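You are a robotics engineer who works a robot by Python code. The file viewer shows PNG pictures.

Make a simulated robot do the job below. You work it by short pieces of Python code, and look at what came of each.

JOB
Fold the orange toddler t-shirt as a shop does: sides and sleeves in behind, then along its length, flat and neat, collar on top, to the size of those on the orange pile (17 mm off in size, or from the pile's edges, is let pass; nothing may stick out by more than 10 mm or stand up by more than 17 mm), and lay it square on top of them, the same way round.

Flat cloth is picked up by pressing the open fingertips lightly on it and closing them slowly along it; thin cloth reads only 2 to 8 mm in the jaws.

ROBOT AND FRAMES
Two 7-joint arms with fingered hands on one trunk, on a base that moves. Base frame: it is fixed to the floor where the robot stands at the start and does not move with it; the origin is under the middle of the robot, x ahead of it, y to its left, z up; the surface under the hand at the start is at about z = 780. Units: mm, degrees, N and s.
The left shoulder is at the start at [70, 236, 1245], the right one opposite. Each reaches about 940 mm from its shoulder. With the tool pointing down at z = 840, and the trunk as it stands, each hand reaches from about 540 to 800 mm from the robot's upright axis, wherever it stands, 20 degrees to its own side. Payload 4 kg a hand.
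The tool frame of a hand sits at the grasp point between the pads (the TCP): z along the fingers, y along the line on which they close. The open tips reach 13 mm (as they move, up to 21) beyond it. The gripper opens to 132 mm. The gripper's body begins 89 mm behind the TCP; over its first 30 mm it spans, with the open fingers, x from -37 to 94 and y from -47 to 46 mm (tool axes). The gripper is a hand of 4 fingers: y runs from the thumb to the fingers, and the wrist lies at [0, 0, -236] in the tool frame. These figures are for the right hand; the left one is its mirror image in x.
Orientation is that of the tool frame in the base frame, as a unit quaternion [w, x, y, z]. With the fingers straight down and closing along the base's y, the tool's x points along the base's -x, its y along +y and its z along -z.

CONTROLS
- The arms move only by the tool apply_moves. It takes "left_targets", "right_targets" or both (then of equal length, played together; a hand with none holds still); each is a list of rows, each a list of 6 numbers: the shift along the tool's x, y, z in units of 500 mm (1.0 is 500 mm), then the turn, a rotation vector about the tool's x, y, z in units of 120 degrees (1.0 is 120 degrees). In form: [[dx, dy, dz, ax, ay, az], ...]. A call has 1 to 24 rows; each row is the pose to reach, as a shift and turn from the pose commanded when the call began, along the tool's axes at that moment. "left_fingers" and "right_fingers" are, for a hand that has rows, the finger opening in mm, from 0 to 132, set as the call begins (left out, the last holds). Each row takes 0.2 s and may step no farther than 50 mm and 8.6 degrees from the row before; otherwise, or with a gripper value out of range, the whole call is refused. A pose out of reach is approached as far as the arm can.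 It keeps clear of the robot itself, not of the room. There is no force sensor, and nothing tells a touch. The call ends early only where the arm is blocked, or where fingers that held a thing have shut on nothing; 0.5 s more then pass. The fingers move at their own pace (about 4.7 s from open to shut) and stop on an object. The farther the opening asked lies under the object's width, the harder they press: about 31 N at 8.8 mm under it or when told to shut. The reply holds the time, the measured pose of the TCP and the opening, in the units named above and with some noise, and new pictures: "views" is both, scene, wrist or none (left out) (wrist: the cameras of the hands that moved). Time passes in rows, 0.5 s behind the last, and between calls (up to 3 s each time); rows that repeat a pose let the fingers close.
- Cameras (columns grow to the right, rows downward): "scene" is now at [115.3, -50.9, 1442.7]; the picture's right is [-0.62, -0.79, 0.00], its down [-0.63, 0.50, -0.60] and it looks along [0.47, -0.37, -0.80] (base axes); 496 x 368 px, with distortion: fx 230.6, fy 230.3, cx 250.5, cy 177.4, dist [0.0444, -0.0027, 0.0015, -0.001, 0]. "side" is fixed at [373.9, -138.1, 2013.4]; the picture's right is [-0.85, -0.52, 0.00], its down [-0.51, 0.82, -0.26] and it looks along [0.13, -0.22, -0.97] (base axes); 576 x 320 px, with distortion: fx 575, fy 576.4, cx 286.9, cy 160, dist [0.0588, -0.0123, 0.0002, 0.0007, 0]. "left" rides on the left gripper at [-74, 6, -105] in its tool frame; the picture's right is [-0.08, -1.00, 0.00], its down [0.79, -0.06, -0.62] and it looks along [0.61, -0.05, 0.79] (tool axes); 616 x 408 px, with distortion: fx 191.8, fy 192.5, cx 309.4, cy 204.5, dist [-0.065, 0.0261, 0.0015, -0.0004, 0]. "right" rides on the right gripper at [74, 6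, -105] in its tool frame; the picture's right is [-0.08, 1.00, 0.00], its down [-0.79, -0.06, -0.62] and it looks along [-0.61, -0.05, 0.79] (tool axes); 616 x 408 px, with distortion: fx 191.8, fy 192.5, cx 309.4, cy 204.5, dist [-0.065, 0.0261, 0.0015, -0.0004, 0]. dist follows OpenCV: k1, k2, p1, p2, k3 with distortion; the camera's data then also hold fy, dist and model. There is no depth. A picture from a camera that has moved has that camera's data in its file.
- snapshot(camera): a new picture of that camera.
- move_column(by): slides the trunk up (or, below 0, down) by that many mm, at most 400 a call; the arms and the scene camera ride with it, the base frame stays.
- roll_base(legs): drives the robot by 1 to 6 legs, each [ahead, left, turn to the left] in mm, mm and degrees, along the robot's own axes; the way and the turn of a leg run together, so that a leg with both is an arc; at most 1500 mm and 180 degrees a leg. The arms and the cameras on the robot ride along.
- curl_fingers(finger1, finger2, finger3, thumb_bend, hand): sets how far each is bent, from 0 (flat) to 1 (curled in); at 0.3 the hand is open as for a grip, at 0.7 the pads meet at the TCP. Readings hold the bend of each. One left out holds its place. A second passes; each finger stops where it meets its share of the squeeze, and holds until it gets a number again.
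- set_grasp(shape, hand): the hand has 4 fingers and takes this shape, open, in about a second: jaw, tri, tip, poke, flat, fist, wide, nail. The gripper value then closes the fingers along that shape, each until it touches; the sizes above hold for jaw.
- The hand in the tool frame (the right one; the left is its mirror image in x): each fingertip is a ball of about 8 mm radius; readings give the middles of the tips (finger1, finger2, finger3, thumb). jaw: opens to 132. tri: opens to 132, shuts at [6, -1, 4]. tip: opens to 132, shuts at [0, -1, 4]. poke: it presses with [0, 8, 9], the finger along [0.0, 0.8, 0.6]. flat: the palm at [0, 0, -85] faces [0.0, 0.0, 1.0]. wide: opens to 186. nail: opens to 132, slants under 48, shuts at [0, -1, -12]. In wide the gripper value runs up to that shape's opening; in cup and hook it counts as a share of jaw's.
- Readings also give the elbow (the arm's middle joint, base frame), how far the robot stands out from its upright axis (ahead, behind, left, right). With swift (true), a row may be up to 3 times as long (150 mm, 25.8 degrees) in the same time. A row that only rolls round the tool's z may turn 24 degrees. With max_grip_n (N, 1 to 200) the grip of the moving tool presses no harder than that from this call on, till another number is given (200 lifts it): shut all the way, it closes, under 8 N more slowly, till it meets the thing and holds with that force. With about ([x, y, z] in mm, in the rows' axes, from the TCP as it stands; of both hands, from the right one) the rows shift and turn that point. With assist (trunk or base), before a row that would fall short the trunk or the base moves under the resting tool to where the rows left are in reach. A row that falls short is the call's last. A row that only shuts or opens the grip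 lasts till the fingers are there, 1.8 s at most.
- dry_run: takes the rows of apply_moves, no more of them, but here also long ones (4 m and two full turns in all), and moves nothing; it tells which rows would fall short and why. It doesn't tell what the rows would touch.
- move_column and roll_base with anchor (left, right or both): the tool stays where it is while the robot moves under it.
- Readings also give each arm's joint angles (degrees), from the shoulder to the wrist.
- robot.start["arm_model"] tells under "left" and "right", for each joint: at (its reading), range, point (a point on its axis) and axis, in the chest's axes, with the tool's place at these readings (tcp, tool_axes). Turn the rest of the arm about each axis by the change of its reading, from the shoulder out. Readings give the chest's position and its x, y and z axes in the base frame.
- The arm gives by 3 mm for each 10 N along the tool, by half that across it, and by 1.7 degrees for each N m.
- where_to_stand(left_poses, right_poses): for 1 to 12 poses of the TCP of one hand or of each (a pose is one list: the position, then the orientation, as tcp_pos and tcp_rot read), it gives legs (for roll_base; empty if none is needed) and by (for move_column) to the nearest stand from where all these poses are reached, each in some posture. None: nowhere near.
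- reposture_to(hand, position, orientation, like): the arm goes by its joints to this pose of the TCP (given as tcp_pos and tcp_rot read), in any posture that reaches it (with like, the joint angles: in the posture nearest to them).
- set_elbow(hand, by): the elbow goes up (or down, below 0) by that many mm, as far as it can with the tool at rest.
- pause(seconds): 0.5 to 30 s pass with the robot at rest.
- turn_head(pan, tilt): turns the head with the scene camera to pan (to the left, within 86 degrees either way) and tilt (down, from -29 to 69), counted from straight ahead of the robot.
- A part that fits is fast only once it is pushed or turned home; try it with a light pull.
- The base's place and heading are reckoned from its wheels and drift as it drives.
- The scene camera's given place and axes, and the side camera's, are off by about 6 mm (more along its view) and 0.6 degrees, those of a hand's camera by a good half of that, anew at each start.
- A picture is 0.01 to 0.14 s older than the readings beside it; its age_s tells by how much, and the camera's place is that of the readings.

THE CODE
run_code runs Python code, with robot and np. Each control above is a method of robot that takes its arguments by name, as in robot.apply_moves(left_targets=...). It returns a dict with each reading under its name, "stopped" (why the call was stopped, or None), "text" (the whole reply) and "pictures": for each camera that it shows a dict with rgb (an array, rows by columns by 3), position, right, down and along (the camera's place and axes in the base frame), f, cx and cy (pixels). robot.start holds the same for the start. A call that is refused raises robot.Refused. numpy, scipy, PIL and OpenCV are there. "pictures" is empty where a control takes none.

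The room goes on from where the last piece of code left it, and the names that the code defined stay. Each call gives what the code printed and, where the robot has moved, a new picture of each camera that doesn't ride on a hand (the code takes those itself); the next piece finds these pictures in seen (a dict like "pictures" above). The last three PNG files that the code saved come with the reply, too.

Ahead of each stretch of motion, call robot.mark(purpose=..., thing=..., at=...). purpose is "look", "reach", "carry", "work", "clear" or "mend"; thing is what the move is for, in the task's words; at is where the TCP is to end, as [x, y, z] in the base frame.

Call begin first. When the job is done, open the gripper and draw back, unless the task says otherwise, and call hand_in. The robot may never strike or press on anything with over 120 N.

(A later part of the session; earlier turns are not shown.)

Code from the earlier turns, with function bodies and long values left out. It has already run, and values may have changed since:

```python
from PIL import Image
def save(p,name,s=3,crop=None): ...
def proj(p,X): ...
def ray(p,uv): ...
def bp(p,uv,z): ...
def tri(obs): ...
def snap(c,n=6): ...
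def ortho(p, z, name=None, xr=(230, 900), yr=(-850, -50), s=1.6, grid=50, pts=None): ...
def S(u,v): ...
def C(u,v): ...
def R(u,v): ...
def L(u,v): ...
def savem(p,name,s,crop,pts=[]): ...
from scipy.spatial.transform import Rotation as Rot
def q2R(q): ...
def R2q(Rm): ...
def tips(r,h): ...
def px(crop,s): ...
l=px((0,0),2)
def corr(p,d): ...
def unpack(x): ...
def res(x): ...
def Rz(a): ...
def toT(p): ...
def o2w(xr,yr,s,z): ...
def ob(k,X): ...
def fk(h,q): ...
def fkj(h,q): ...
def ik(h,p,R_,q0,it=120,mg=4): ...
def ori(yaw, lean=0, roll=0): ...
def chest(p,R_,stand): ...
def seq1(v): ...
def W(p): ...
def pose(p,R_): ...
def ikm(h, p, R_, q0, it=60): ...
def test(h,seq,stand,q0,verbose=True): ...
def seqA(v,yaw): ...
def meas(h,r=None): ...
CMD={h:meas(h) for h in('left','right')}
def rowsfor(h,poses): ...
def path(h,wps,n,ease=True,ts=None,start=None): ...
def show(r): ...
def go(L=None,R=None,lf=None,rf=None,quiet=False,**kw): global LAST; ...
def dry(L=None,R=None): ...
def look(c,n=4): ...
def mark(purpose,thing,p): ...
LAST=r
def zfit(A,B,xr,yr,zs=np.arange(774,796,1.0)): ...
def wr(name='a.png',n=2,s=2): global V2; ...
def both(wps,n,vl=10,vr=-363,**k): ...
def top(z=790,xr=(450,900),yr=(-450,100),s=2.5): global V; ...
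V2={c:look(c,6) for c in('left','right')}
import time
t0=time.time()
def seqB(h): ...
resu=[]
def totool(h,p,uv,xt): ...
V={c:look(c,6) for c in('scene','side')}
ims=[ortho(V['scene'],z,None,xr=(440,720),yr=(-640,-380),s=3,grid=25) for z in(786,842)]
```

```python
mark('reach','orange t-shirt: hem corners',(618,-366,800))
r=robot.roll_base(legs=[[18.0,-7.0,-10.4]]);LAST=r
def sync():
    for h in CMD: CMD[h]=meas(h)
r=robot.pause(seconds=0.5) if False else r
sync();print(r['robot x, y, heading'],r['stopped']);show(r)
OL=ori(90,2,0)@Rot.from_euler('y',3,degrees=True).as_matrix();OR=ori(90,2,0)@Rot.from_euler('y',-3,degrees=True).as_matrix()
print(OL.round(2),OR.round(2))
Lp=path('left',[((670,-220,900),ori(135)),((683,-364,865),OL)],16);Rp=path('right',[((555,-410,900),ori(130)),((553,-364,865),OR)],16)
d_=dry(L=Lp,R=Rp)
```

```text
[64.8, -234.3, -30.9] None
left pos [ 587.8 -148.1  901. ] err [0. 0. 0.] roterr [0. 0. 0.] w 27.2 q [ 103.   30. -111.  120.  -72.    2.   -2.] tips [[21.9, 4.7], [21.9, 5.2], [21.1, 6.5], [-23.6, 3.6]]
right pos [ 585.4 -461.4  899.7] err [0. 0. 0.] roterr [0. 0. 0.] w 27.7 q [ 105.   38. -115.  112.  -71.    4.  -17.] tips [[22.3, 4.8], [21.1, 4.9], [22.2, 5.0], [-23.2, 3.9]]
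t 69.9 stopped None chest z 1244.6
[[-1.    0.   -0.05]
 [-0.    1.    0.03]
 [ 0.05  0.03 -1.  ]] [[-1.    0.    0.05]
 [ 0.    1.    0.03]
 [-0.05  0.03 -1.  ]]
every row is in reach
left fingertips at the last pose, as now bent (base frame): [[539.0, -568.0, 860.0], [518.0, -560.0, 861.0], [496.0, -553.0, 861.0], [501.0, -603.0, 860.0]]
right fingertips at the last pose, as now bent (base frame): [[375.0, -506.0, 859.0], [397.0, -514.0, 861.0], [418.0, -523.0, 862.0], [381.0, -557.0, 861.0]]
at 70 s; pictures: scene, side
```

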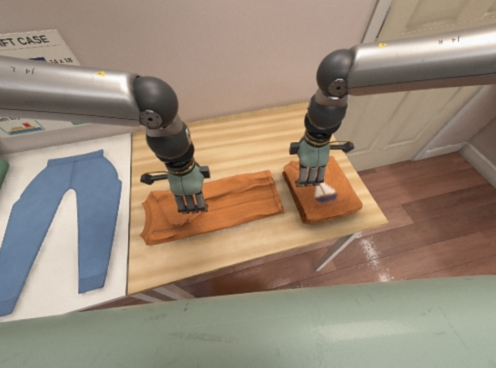

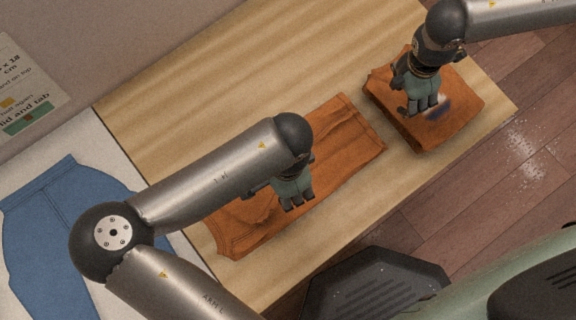

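```python
def oL(lean,yaw=90,roll=3): return ori(yaw,lean)@Rot.from_euler('y',roll,degrees=True).as_matrix()
def oR(lean,yaw=90,roll=3): return ori(yaw,lean)@Rot.from_euler('y',-roll,degrees=True).as_matrix()
chain=[(-366,798,2),(-350,900,0),(-300,990,-5),(-210,920,-8),(-140,825,-12),(-100,822,-3),(-130,900,0)]
dry(L=Lp[1::2]+[((683,v,z),oL(a_)) for v,z,a_ in chain],R=Rp[1::2]+[((553,v,z),oR(a_)) for v,z,a_ in chain])
r=go(L=Lp,R=Rp,lf=38,rf=38)
V2={c:look(c,4) for c in('left','right')}
A=ortho(V2['left'],792,None,xr=(500,750),yr=(-470,-270),s=3.5,grid=25);B=ortho(V2['right'],792,None,xr=(500,750),yr=(-470,-270),s=3.5,grid=25)
Image.fromarray(np.hstack([A,B])).save('o1.png');wr(s=1.5)
```

```text
every row is in reach
left fingertips at the last pose, as now bent (base frame): [[622.0, -350.0, 894.0], [600.0, -342.0, 895.0], [578.0, -334.0, 895.0], [584.0, -385.0, 896.0]]
right fingertips at the last pose, as now bent (base frame): [[458.0, -288.0, 894.0], [479.0, -296.0, 895.0], [501.0, -304.0, 896.0], [463.0, -338.0, 897.0]]
left pos [ 682.6 -363.3  865.4] err [-0.4  0.7  0.4] roterr [ 0.  -0.1  0. ] w 36.9 q [ 100.  -13. -126.   62.  -62.   29.  -92.] tips [[26.8, 5.2], [27.1, 5.6], [27.2, 6.2], [-27.6, 3.6]]
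right pos [ 552.8 -363.8  864.8] err [-0.2  0.2 -0.2] roterr [-0.1 -0.   0.4] w 37.3 q [  97.   28. -111.  118.  -69.   -6.   78.] tips [[26.5, 5.0], [27.3, 5.8], [26.8, 5.1], [-28.2, 3.7]]
t 74.1 stopped None chest z 1244.1
at 74 s; pictures: scene, side, o1.png, a.png
```

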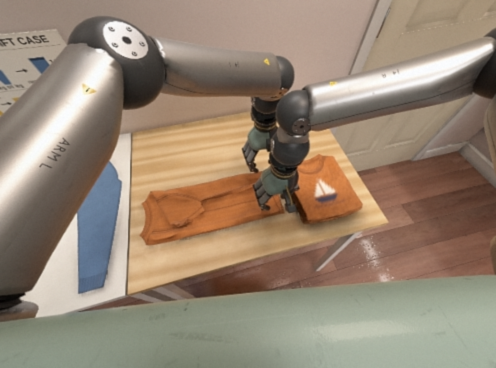

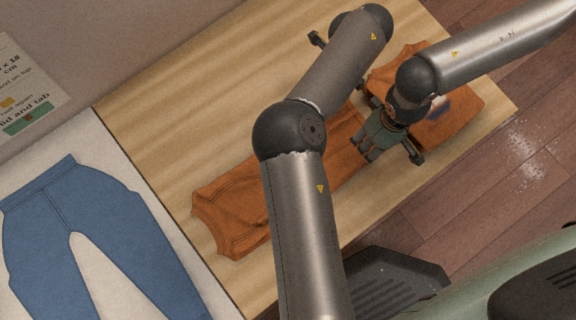

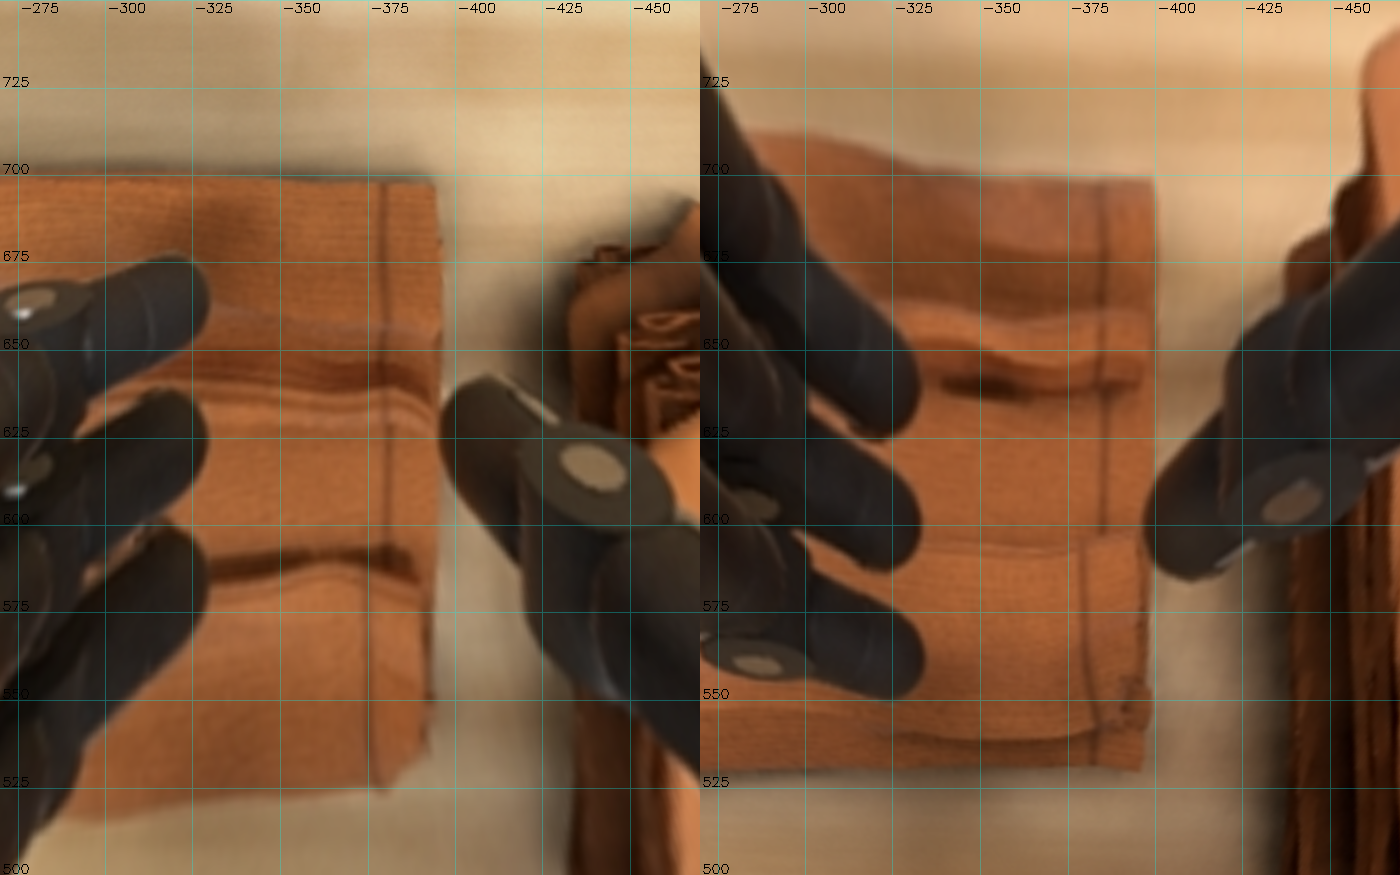

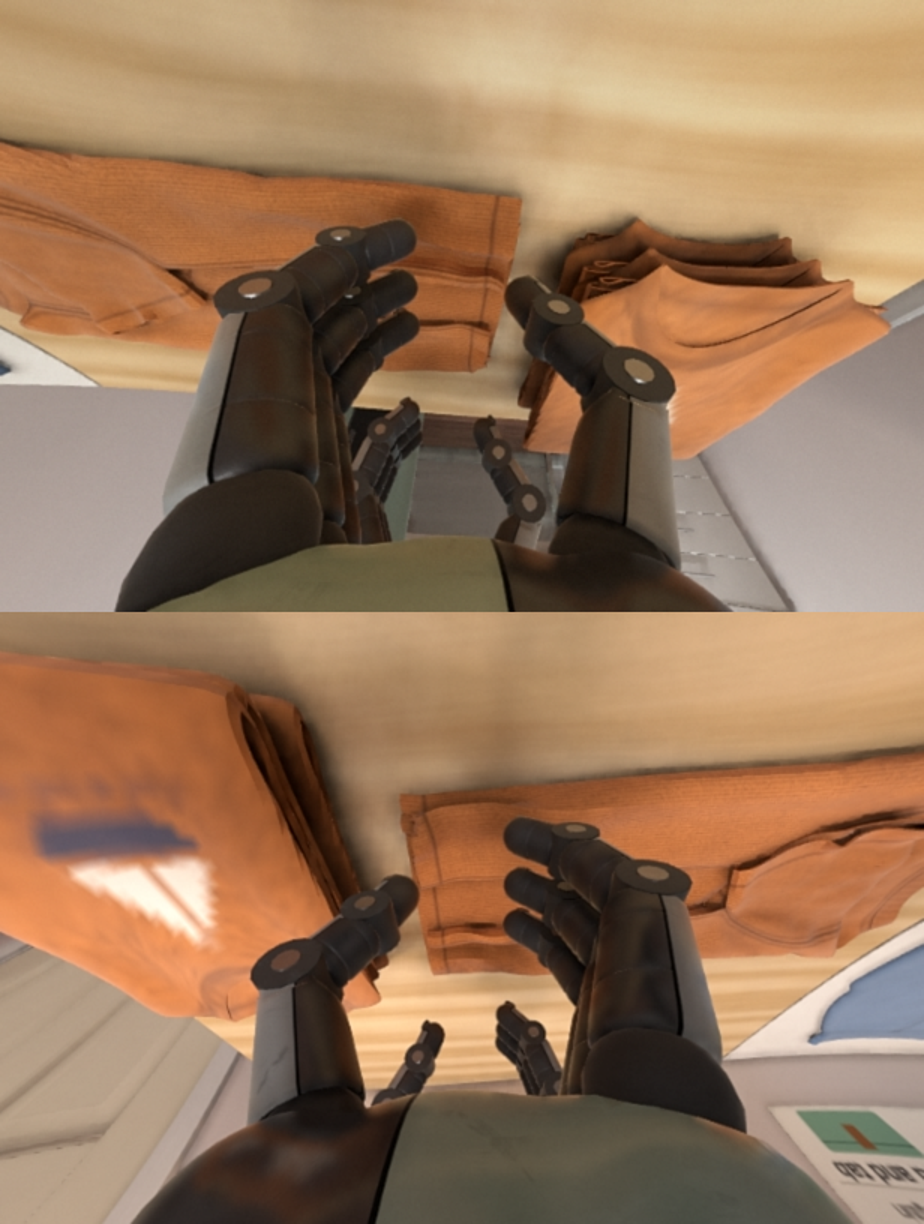

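```python
r=go(L=path('left',[((679,-362,797),oL(2,roll=2.5))],7),R=path('right',[((550,-363,798.5),oR(2,roll=2.5))],7))
wr(s=1.5)
```

```text
left pos [ 678.9 -361.6  799.3] err [-0.1  0.4  2.3] roterr [-0.1  0.1  0. ] w 37.3 q [  90.  -14. -124.   54.  -64.   21.  -97.] tips [[26.8, 5.2], [27.1, 5.6], [27.2, 6.2], [-27.6, 3.6]]
right pos [ 549.9 -362.   800.3] err [-0.1  1.   1.8] roterr [-0.1 -0.3  0.1] w 37.6 q [  89.   27. -115.  113.  -64.  -12.   74.] tips [[26.5, 5.0], [26.5, 5.2], [26.8, 5.1], [-27.7, 2.6]]
t 76.0 stopped None chest z 1244.9
at 77 s; pictures: scene, side, a.png
```

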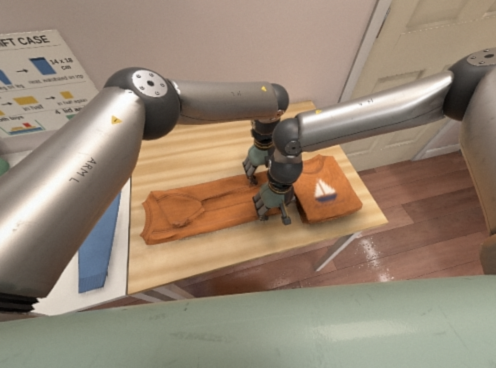

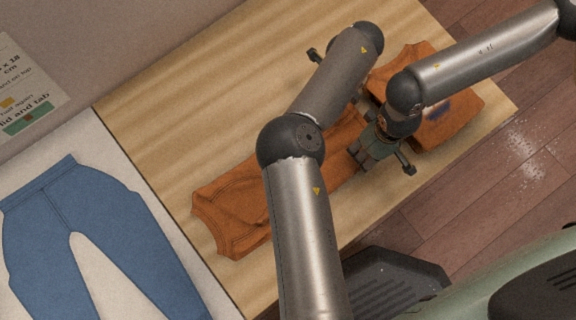

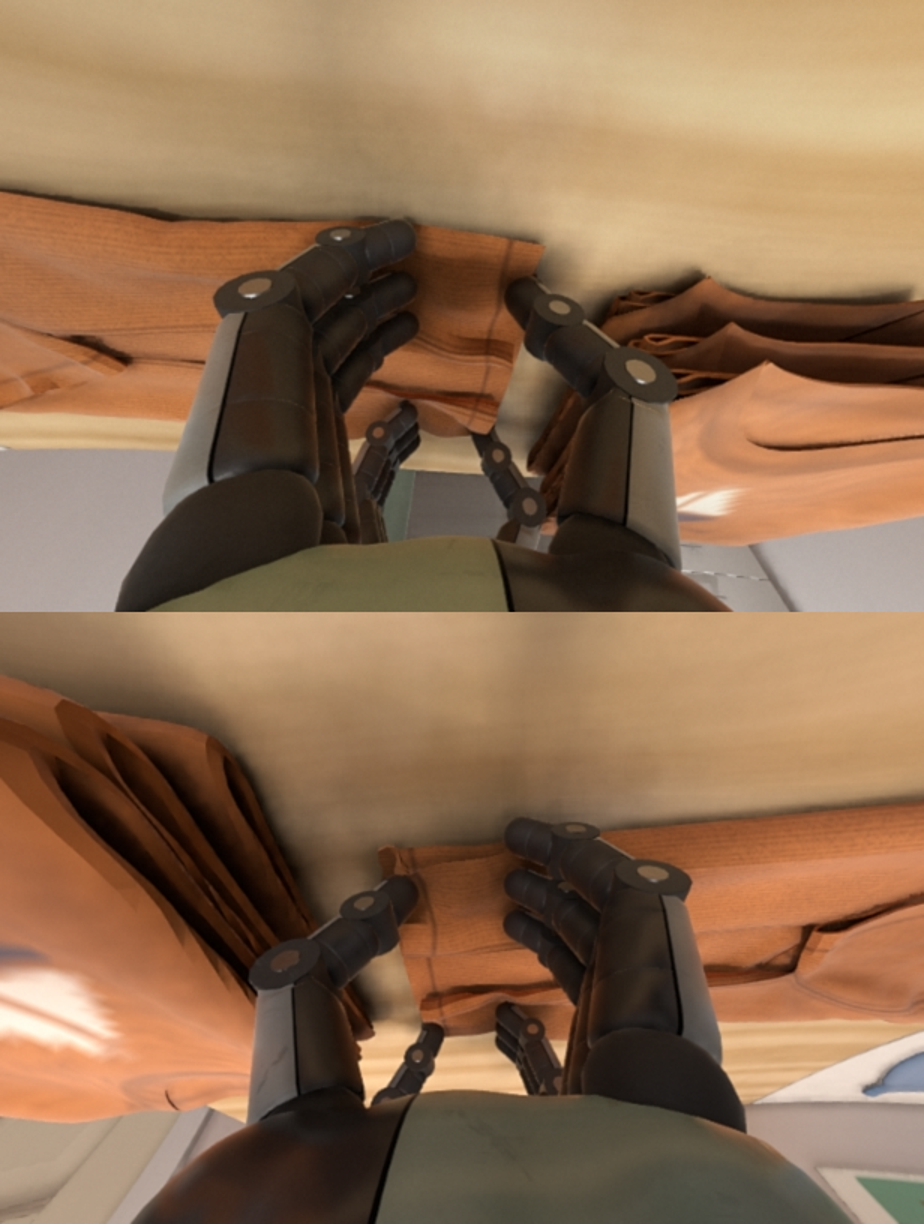

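```python
r=go(L=[CMD['left']]*8,R=[CMD['right']]*8,lf=0,rf=0,max_grip_n=20)
wr('b.png',s=1.5)
mark('work','orange t-shirt: fold along its length',(615,-140,825))
r=go(L=path('left',[((679,-359,830),oL(0)),((680,-345,900),oL(-2))],7),R=path('right',[((550,-360,830),oR(0)),((551,-346,900),oR(-2))],7))
wr('a.png',s=2)
```

```text
left pos [ 678.4 -361.9  799.6] err [-0.6  0.1  2.6] roterr [-0.   0.1 -0.1] w 0.0 q [  90.  -14. -124.   54.  -64.   21.  -98.] tips [[-6.2, 0.9], [10.0, 6.5], [-2.4, 3.7], [-9.9, 3.8]]
right pos [ 550.4 -362.8  800.4] err [0.4 0.2 1.9] roterr [ 0.  -0.3  0.1] w 0.0 q [  89.   27. -114.  113.  -64.  -12.   74.] tips [[-5.7, 1.4], [12.2, 5.0], [-0.1, 4.1], [-8.4, 2.6]]
t 80.3 stopped None chest z 1244.7
left pos [ 679.8 -343.6  900. ] err [-0.2  1.4  0. ] roterr [ 0.   0.  -0.2] w 0.0 q [ 101.   -3. -114.   72.  -67.   21.  -94.] tips [[-6.4, -0.2], [11.7, 6.9], [-2.8, 3.0], [-9.2, 1.3]]
right pos [ 550.9 -345.2  900.3] err [-0.1  0.8  0.3] roterr [-0.   0.1  0.3] w 0.0 q [ 103.   22. -111.  119.  -72.   -0.   85.] tips [[-5.7, 1.4], [12.2, 5.0], [-0.7, 2.9], [-6.5, 2.3]]
t 82.2 stopped None chest z 1245.7
at 82 s; pictures: scene, side, b.png, a.png
```

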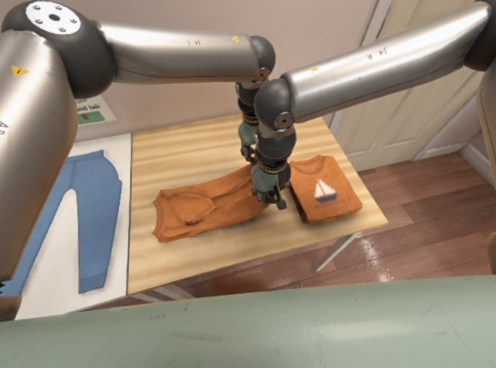

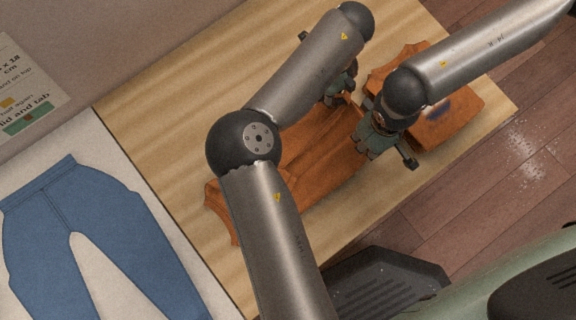

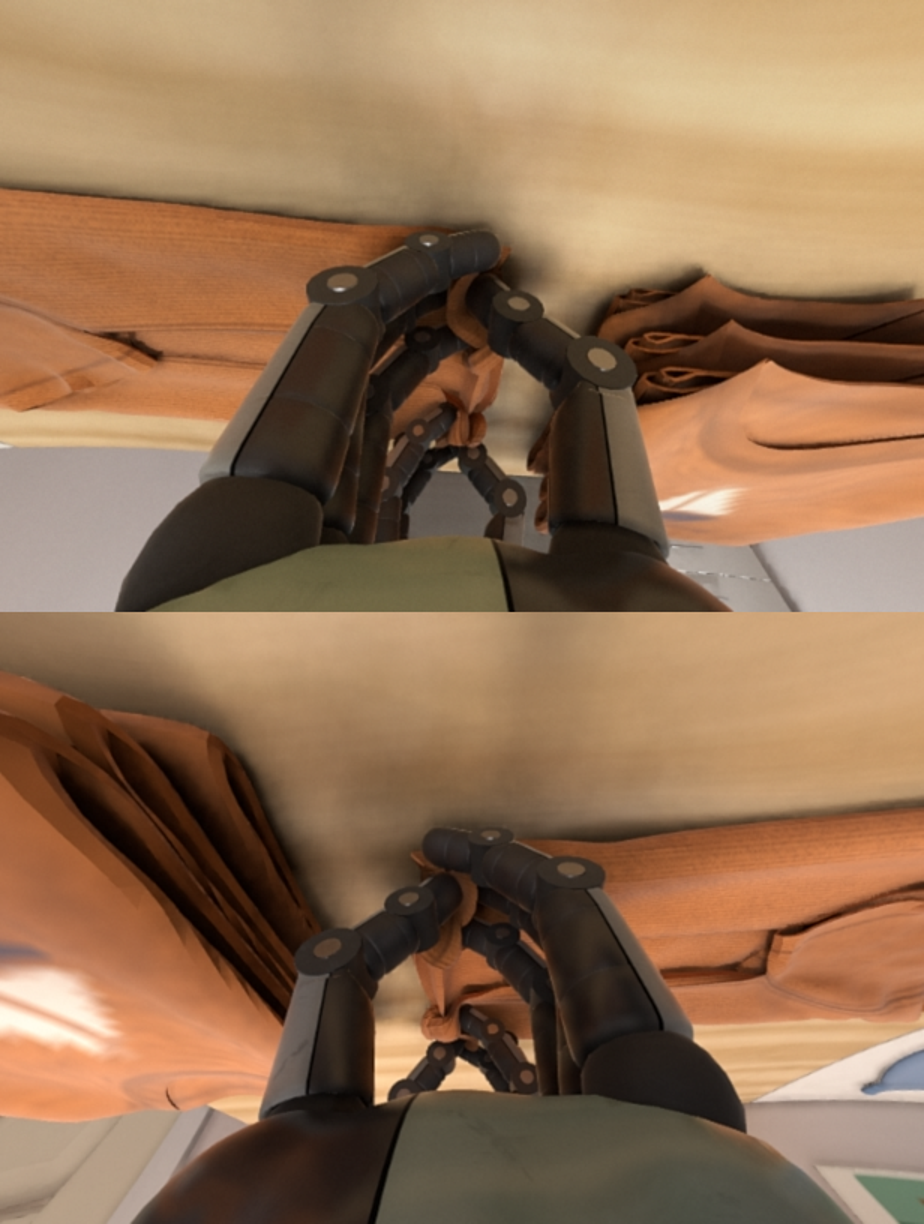

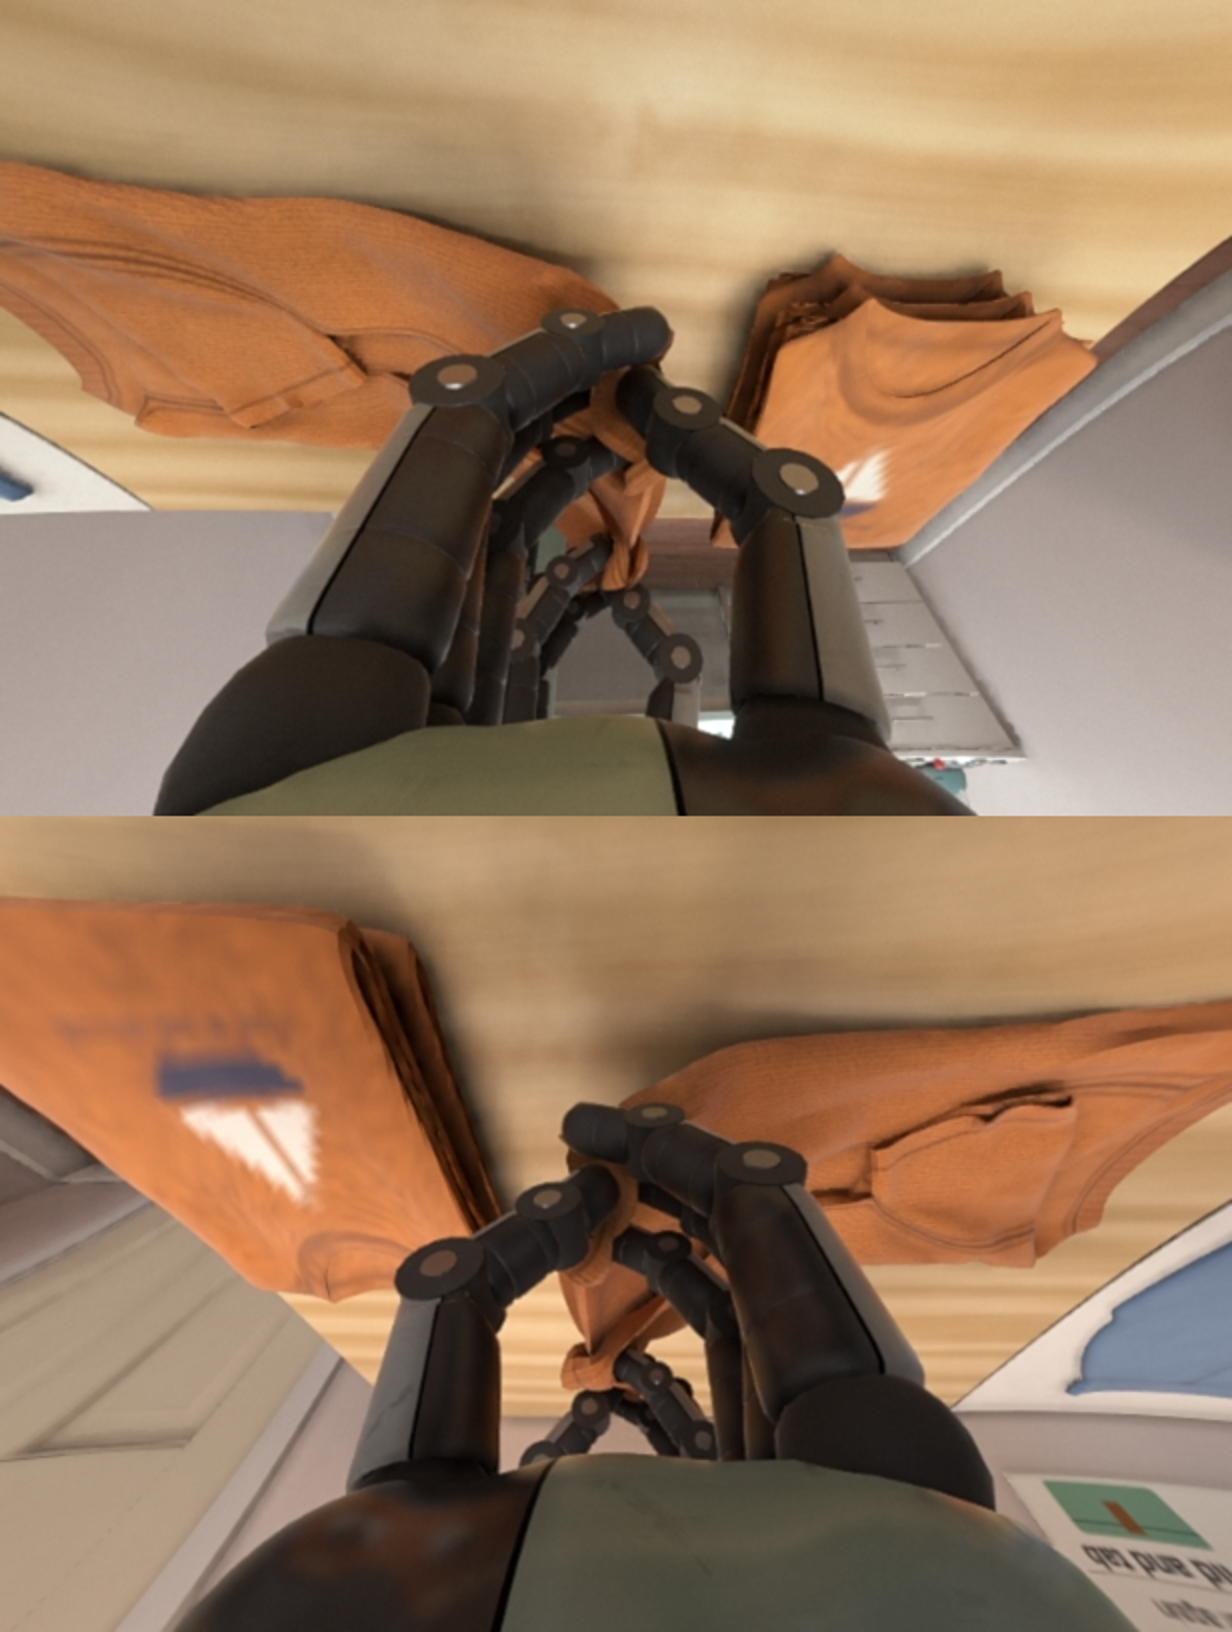

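```python
r=go(L=path('left',[((681,-328,960),oL(-4)),((682,-290,985),oL(-6))],7),R=path('right',[((552,-329,960),oR(-4)),((553,-291,985),oR(-6))],7))
top(790,xr=(480,780),yr=(-450,50),s=3);wr('a.png',s=1.5)
```

```text
left pos [ 680.8 -288.2  985.3] err [-1.2  1.8  0.3] roterr [-0.   0.1  0.1] w 0.0 q [ 109.   12. -108.   87.  -70.   23.  -93.] tips [[-6.4, -0.2], [11.7, 6.9], [-2.8, 3.0], [-9.2, 1.3]]
right pos [ 552.7 -289.   985.1] err [-0.3  2.   0.1] roterr [-0.1 -0.2  0.1] w 0.0 q [ 120.    8. -112.  117.  -68.   16.   95.] tips [[-5.7, 1.4], [12.2, 5.0], [-0.7, 2.9], [-6.5, 2.3]]
t 84.6 stopped None chest z 1244.2
at 85 s; pictures: scene, side, o2.png, o1.png, a.png
```

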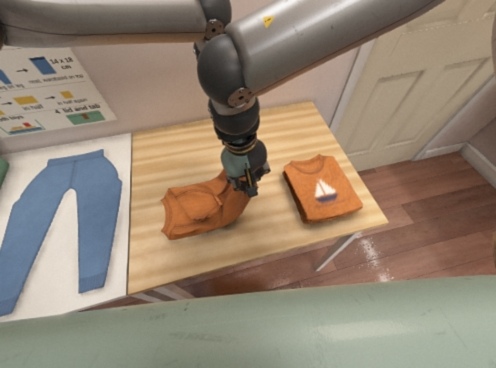

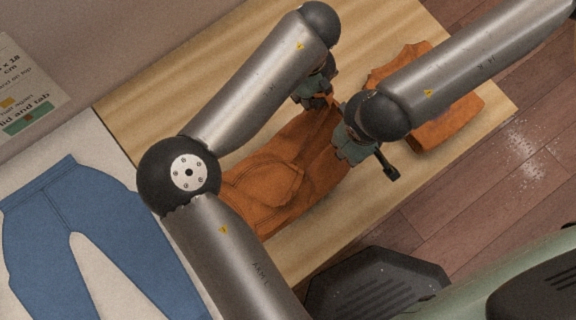

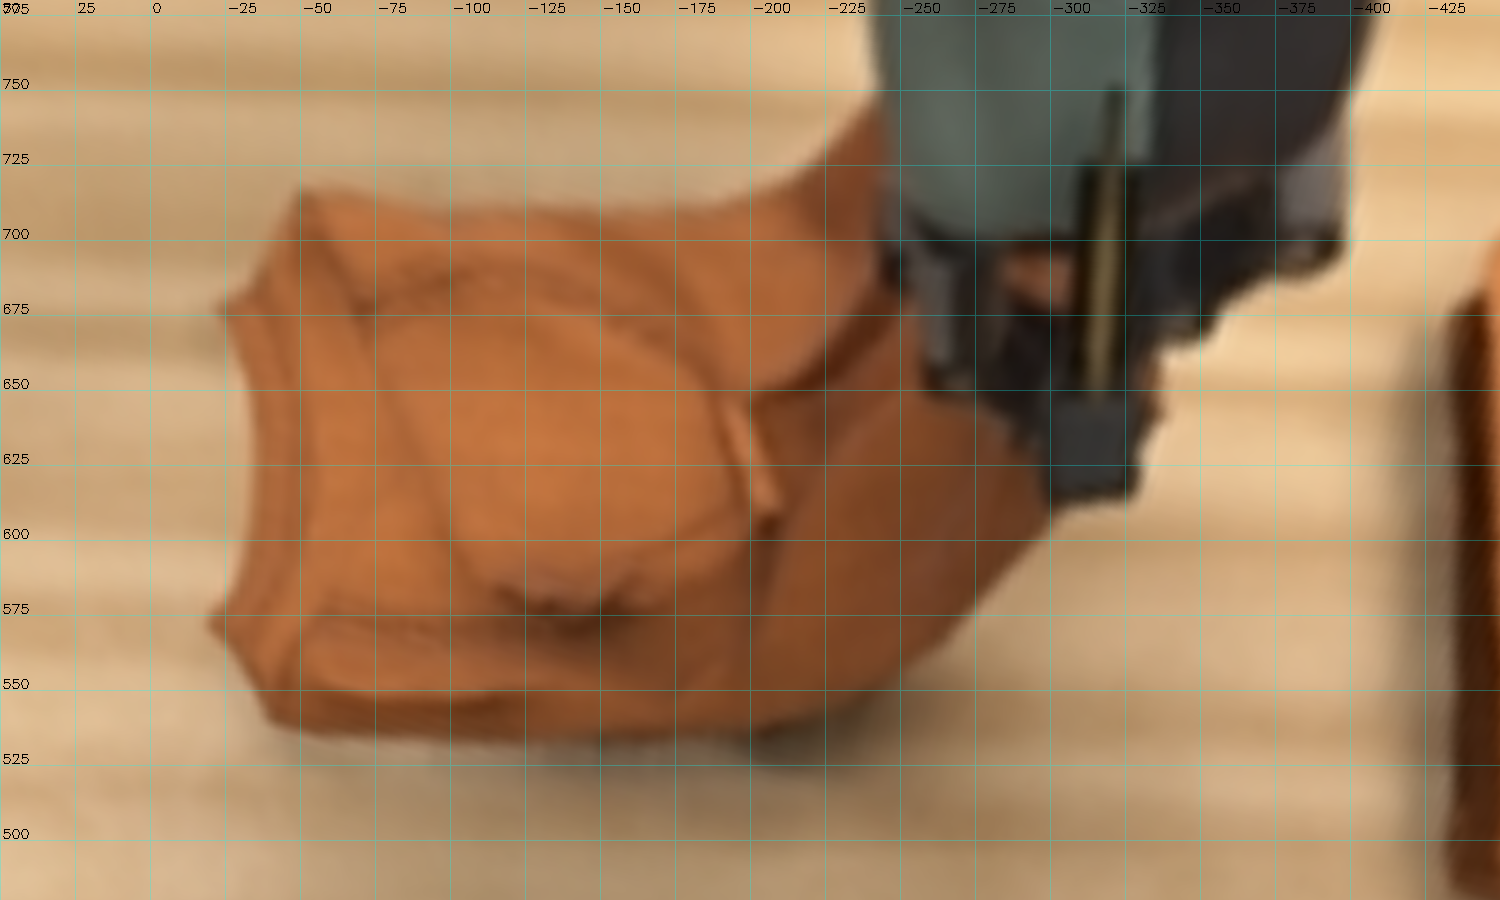

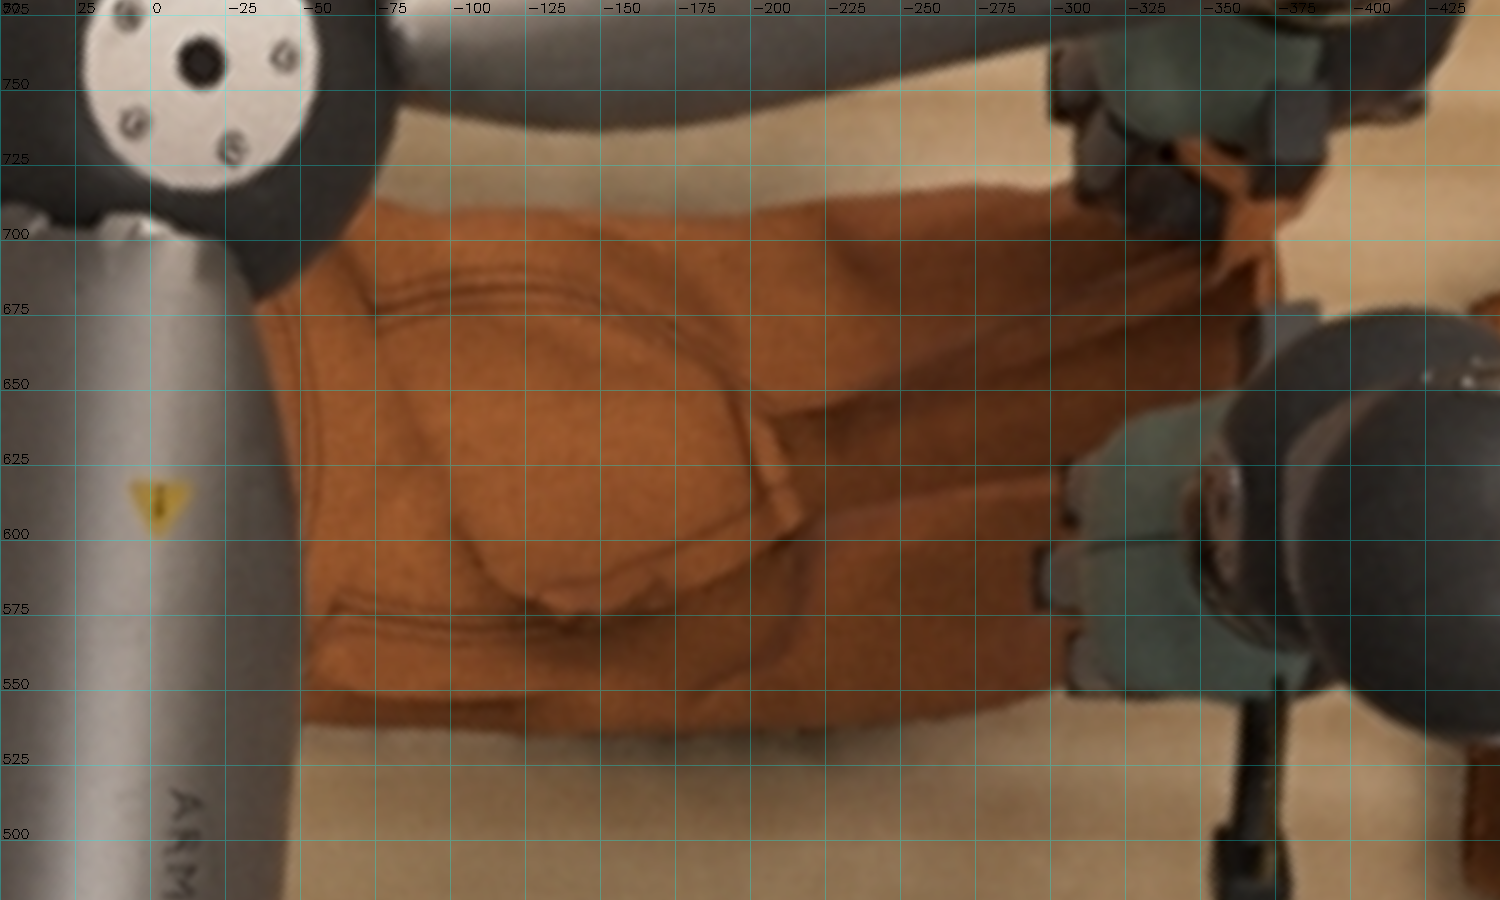

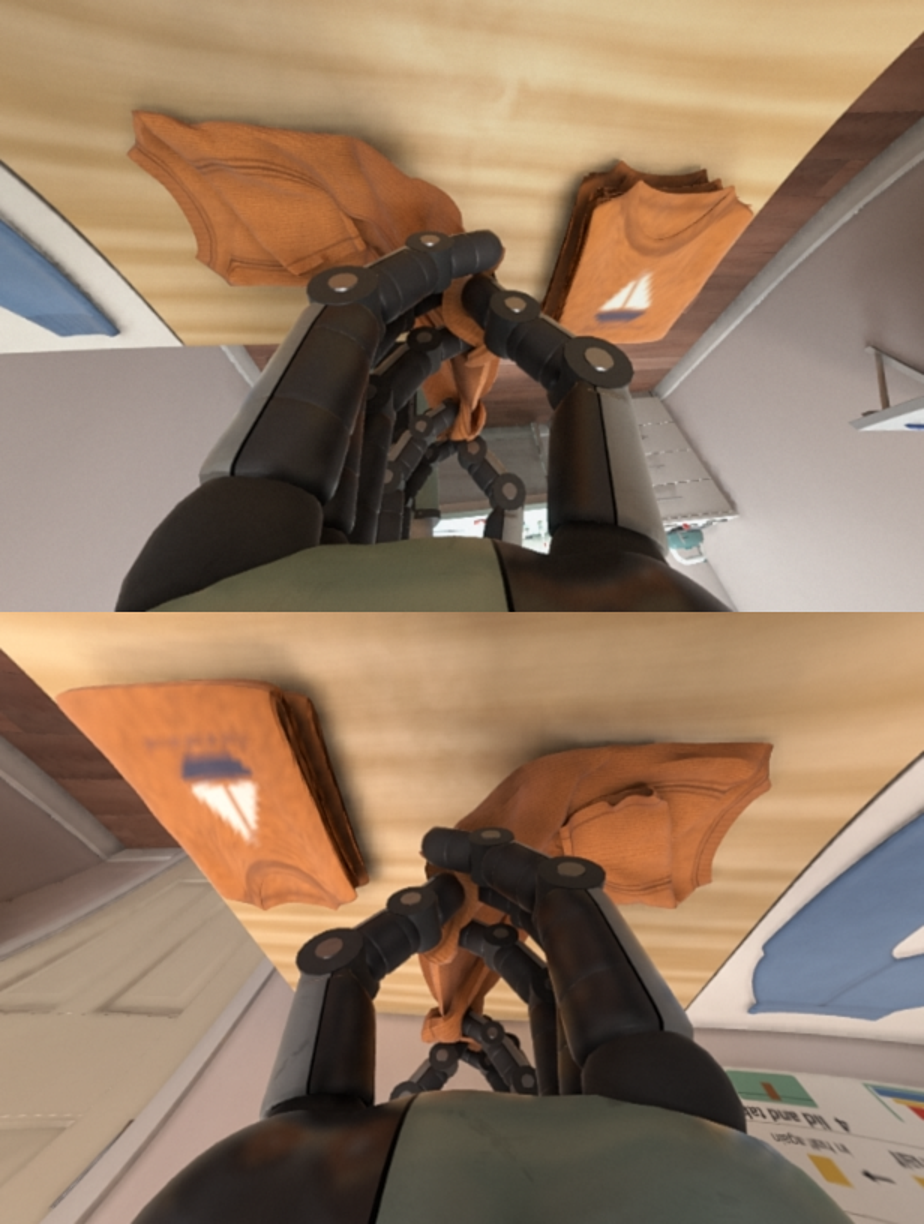

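```python
for vend,le in[(-105,-10),(-105,-4),(-125,-8),(-125,-4)]:
    chain=[(-240,975,-6),(-170,920,-8),(vend-15,860,le),(vend,825,le),(vend+20,822,-2),(vend+42,822,2)]
    print(vend,le);dry(L=[((686,v,z),oL(a_)) for v,z,a_ in chain],R=[((557,v,z),oR(a_)) for v,z,a_ in chain])
```

```text
-105 -10
right hand would fall short: row 4 (row 4: joint 2, 5 at its end (1 is at the shoulder); short by 11.0 mm and 1.0 degrees; another posture of the arm reaches the last pose; with assist the robot looks for a place from which the rows are in reach)
left fingertips at the last pose, as now bent (base frame): [[639.0, -314.0, 821.0], [623.0, -290.0, 815.0], [597.0, -295.0, 820.0], [616.0, -309.0, 820.0]]
right fingertips at the last pose, as now bent (base frame): [[475.0, -252.0, 819.0], [503.0, -244.0, 816.0], [520.0, -264.0, 819.0], [496.0, -261.0, 819.0]]
-105 -4
every row is in reach
left fingertips at the last pose, as now bent (base frame): [[639.0, -314.0, 821.0], [623.0, -290.0, 815.0], [597.0, -295.0, 820.0], [616.0, -309.0, 820.0]]
right fingertips at the last pose, as now bent (base frame): [[475.0, -252.0, 819.0], [503.0, -244.0, 816.0], [520.0, -264.0, 819.0], [496.0, -261.0, 819.0]]
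-125 -8
every row is in reach
left fingertips at the last pose, as now bent (base frame): [[632.0, -333.0, 821.0], [616.0, -309.0, 815.0], [589.0, -314.0, 820.0], [609.0, -328.0, 820.0]]
right fingertips at the last pose, as now bent (base frame): [[468.0, -271.0, 819.0], [496.0, -262.0, 816.0], [513.0, -283.0, 819.0], [489.0, -280.0, 819.0]]
-125 -4
every row is in reach
left fingertips at the last pose, as now bent (base frame): [[632.0, -333.0, 821.0], [616.0, -309.0, 815.0], [589.0, -314.0, 820.0], [609.0, -328.0, 820.0]]
right fingertips at the last pose, as now bent (base frame): [[468.0, -271.0, 819.0], [496.0, -262.0, 816.0], [513.0, -283.0, 819.0], [489.0, -280.0, 819.0]]
at 85 s; pictures: scene, side
```

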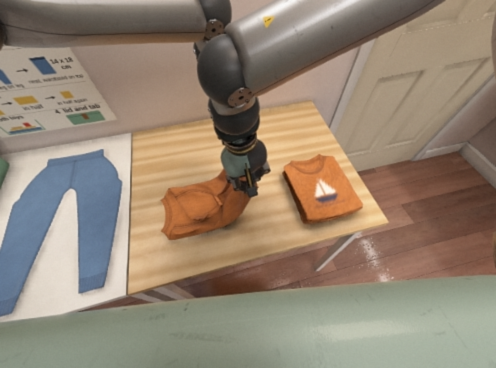

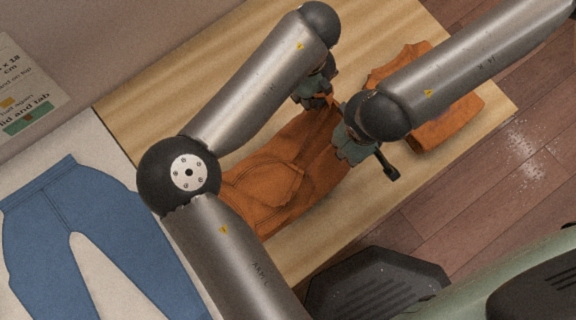

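```python
chain=[(684,-235,962,-6),(687,-170,905,-7),(689,-128,850,-6),(689,-116,828,-5)]
Lp=path('left',[((u,v,z),oL(a_)) for u,v,z,a_ in chain],14);Rp=path('right',[((u-129,v-1,z),oR(a_)) for u,v,z,a_ in chain],14)
d_=dry(L=Lp,R=Rp)
if 'every row is in reach' in d_['text']:
    r=go(L=Lp,R=Rp)
    top(795,xr=(480,780),yr=(-350,50),s=3);wr('a.png',s=2)
```

```text
every row is in reach
left fingertips at the last pose, as now bent (base frame): [[623.0, -365.0, 827.0], [607.0, -341.0, 820.0], [581.0, -346.0, 827.0], [600.0, -360.0, 827.0]]
right fingertips at the last pose, as now bent (base frame): [[459.0, -304.0, 826.0], [487.0, -296.0, 821.0], [504.0, -316.0, 825.0], [480.0, -313.0, 826.0]]
left pos [ 688.7 -114.2  828. ] err [-0.3  1.8  0. ] roterr [-0.2  0.  -0.2] w 0.0 q [  98.   33. -120.   97.  -59.    7. -107.] tips [[-6.4, -0.2], [11.7, 6.9], [-2.8, 3.0], [-9.2, 1.3]]
right pos [ 560.2 -114.6  828.2] err [0.2 2.4 0.2] roterr [-0.3 -0.2  0.2] w 0.0 q [  96.  -21. -116.   84.  -68.    6.   95.] tips [[-5.7, 1.4], [12.2, 5.0], [-0.7, 2.9], [-6.5, 2.3]]
t 87.9 stopped None chest z 1244.7
at 88 s; pictures: scene, side, o2.png, o1.png, a.png
```

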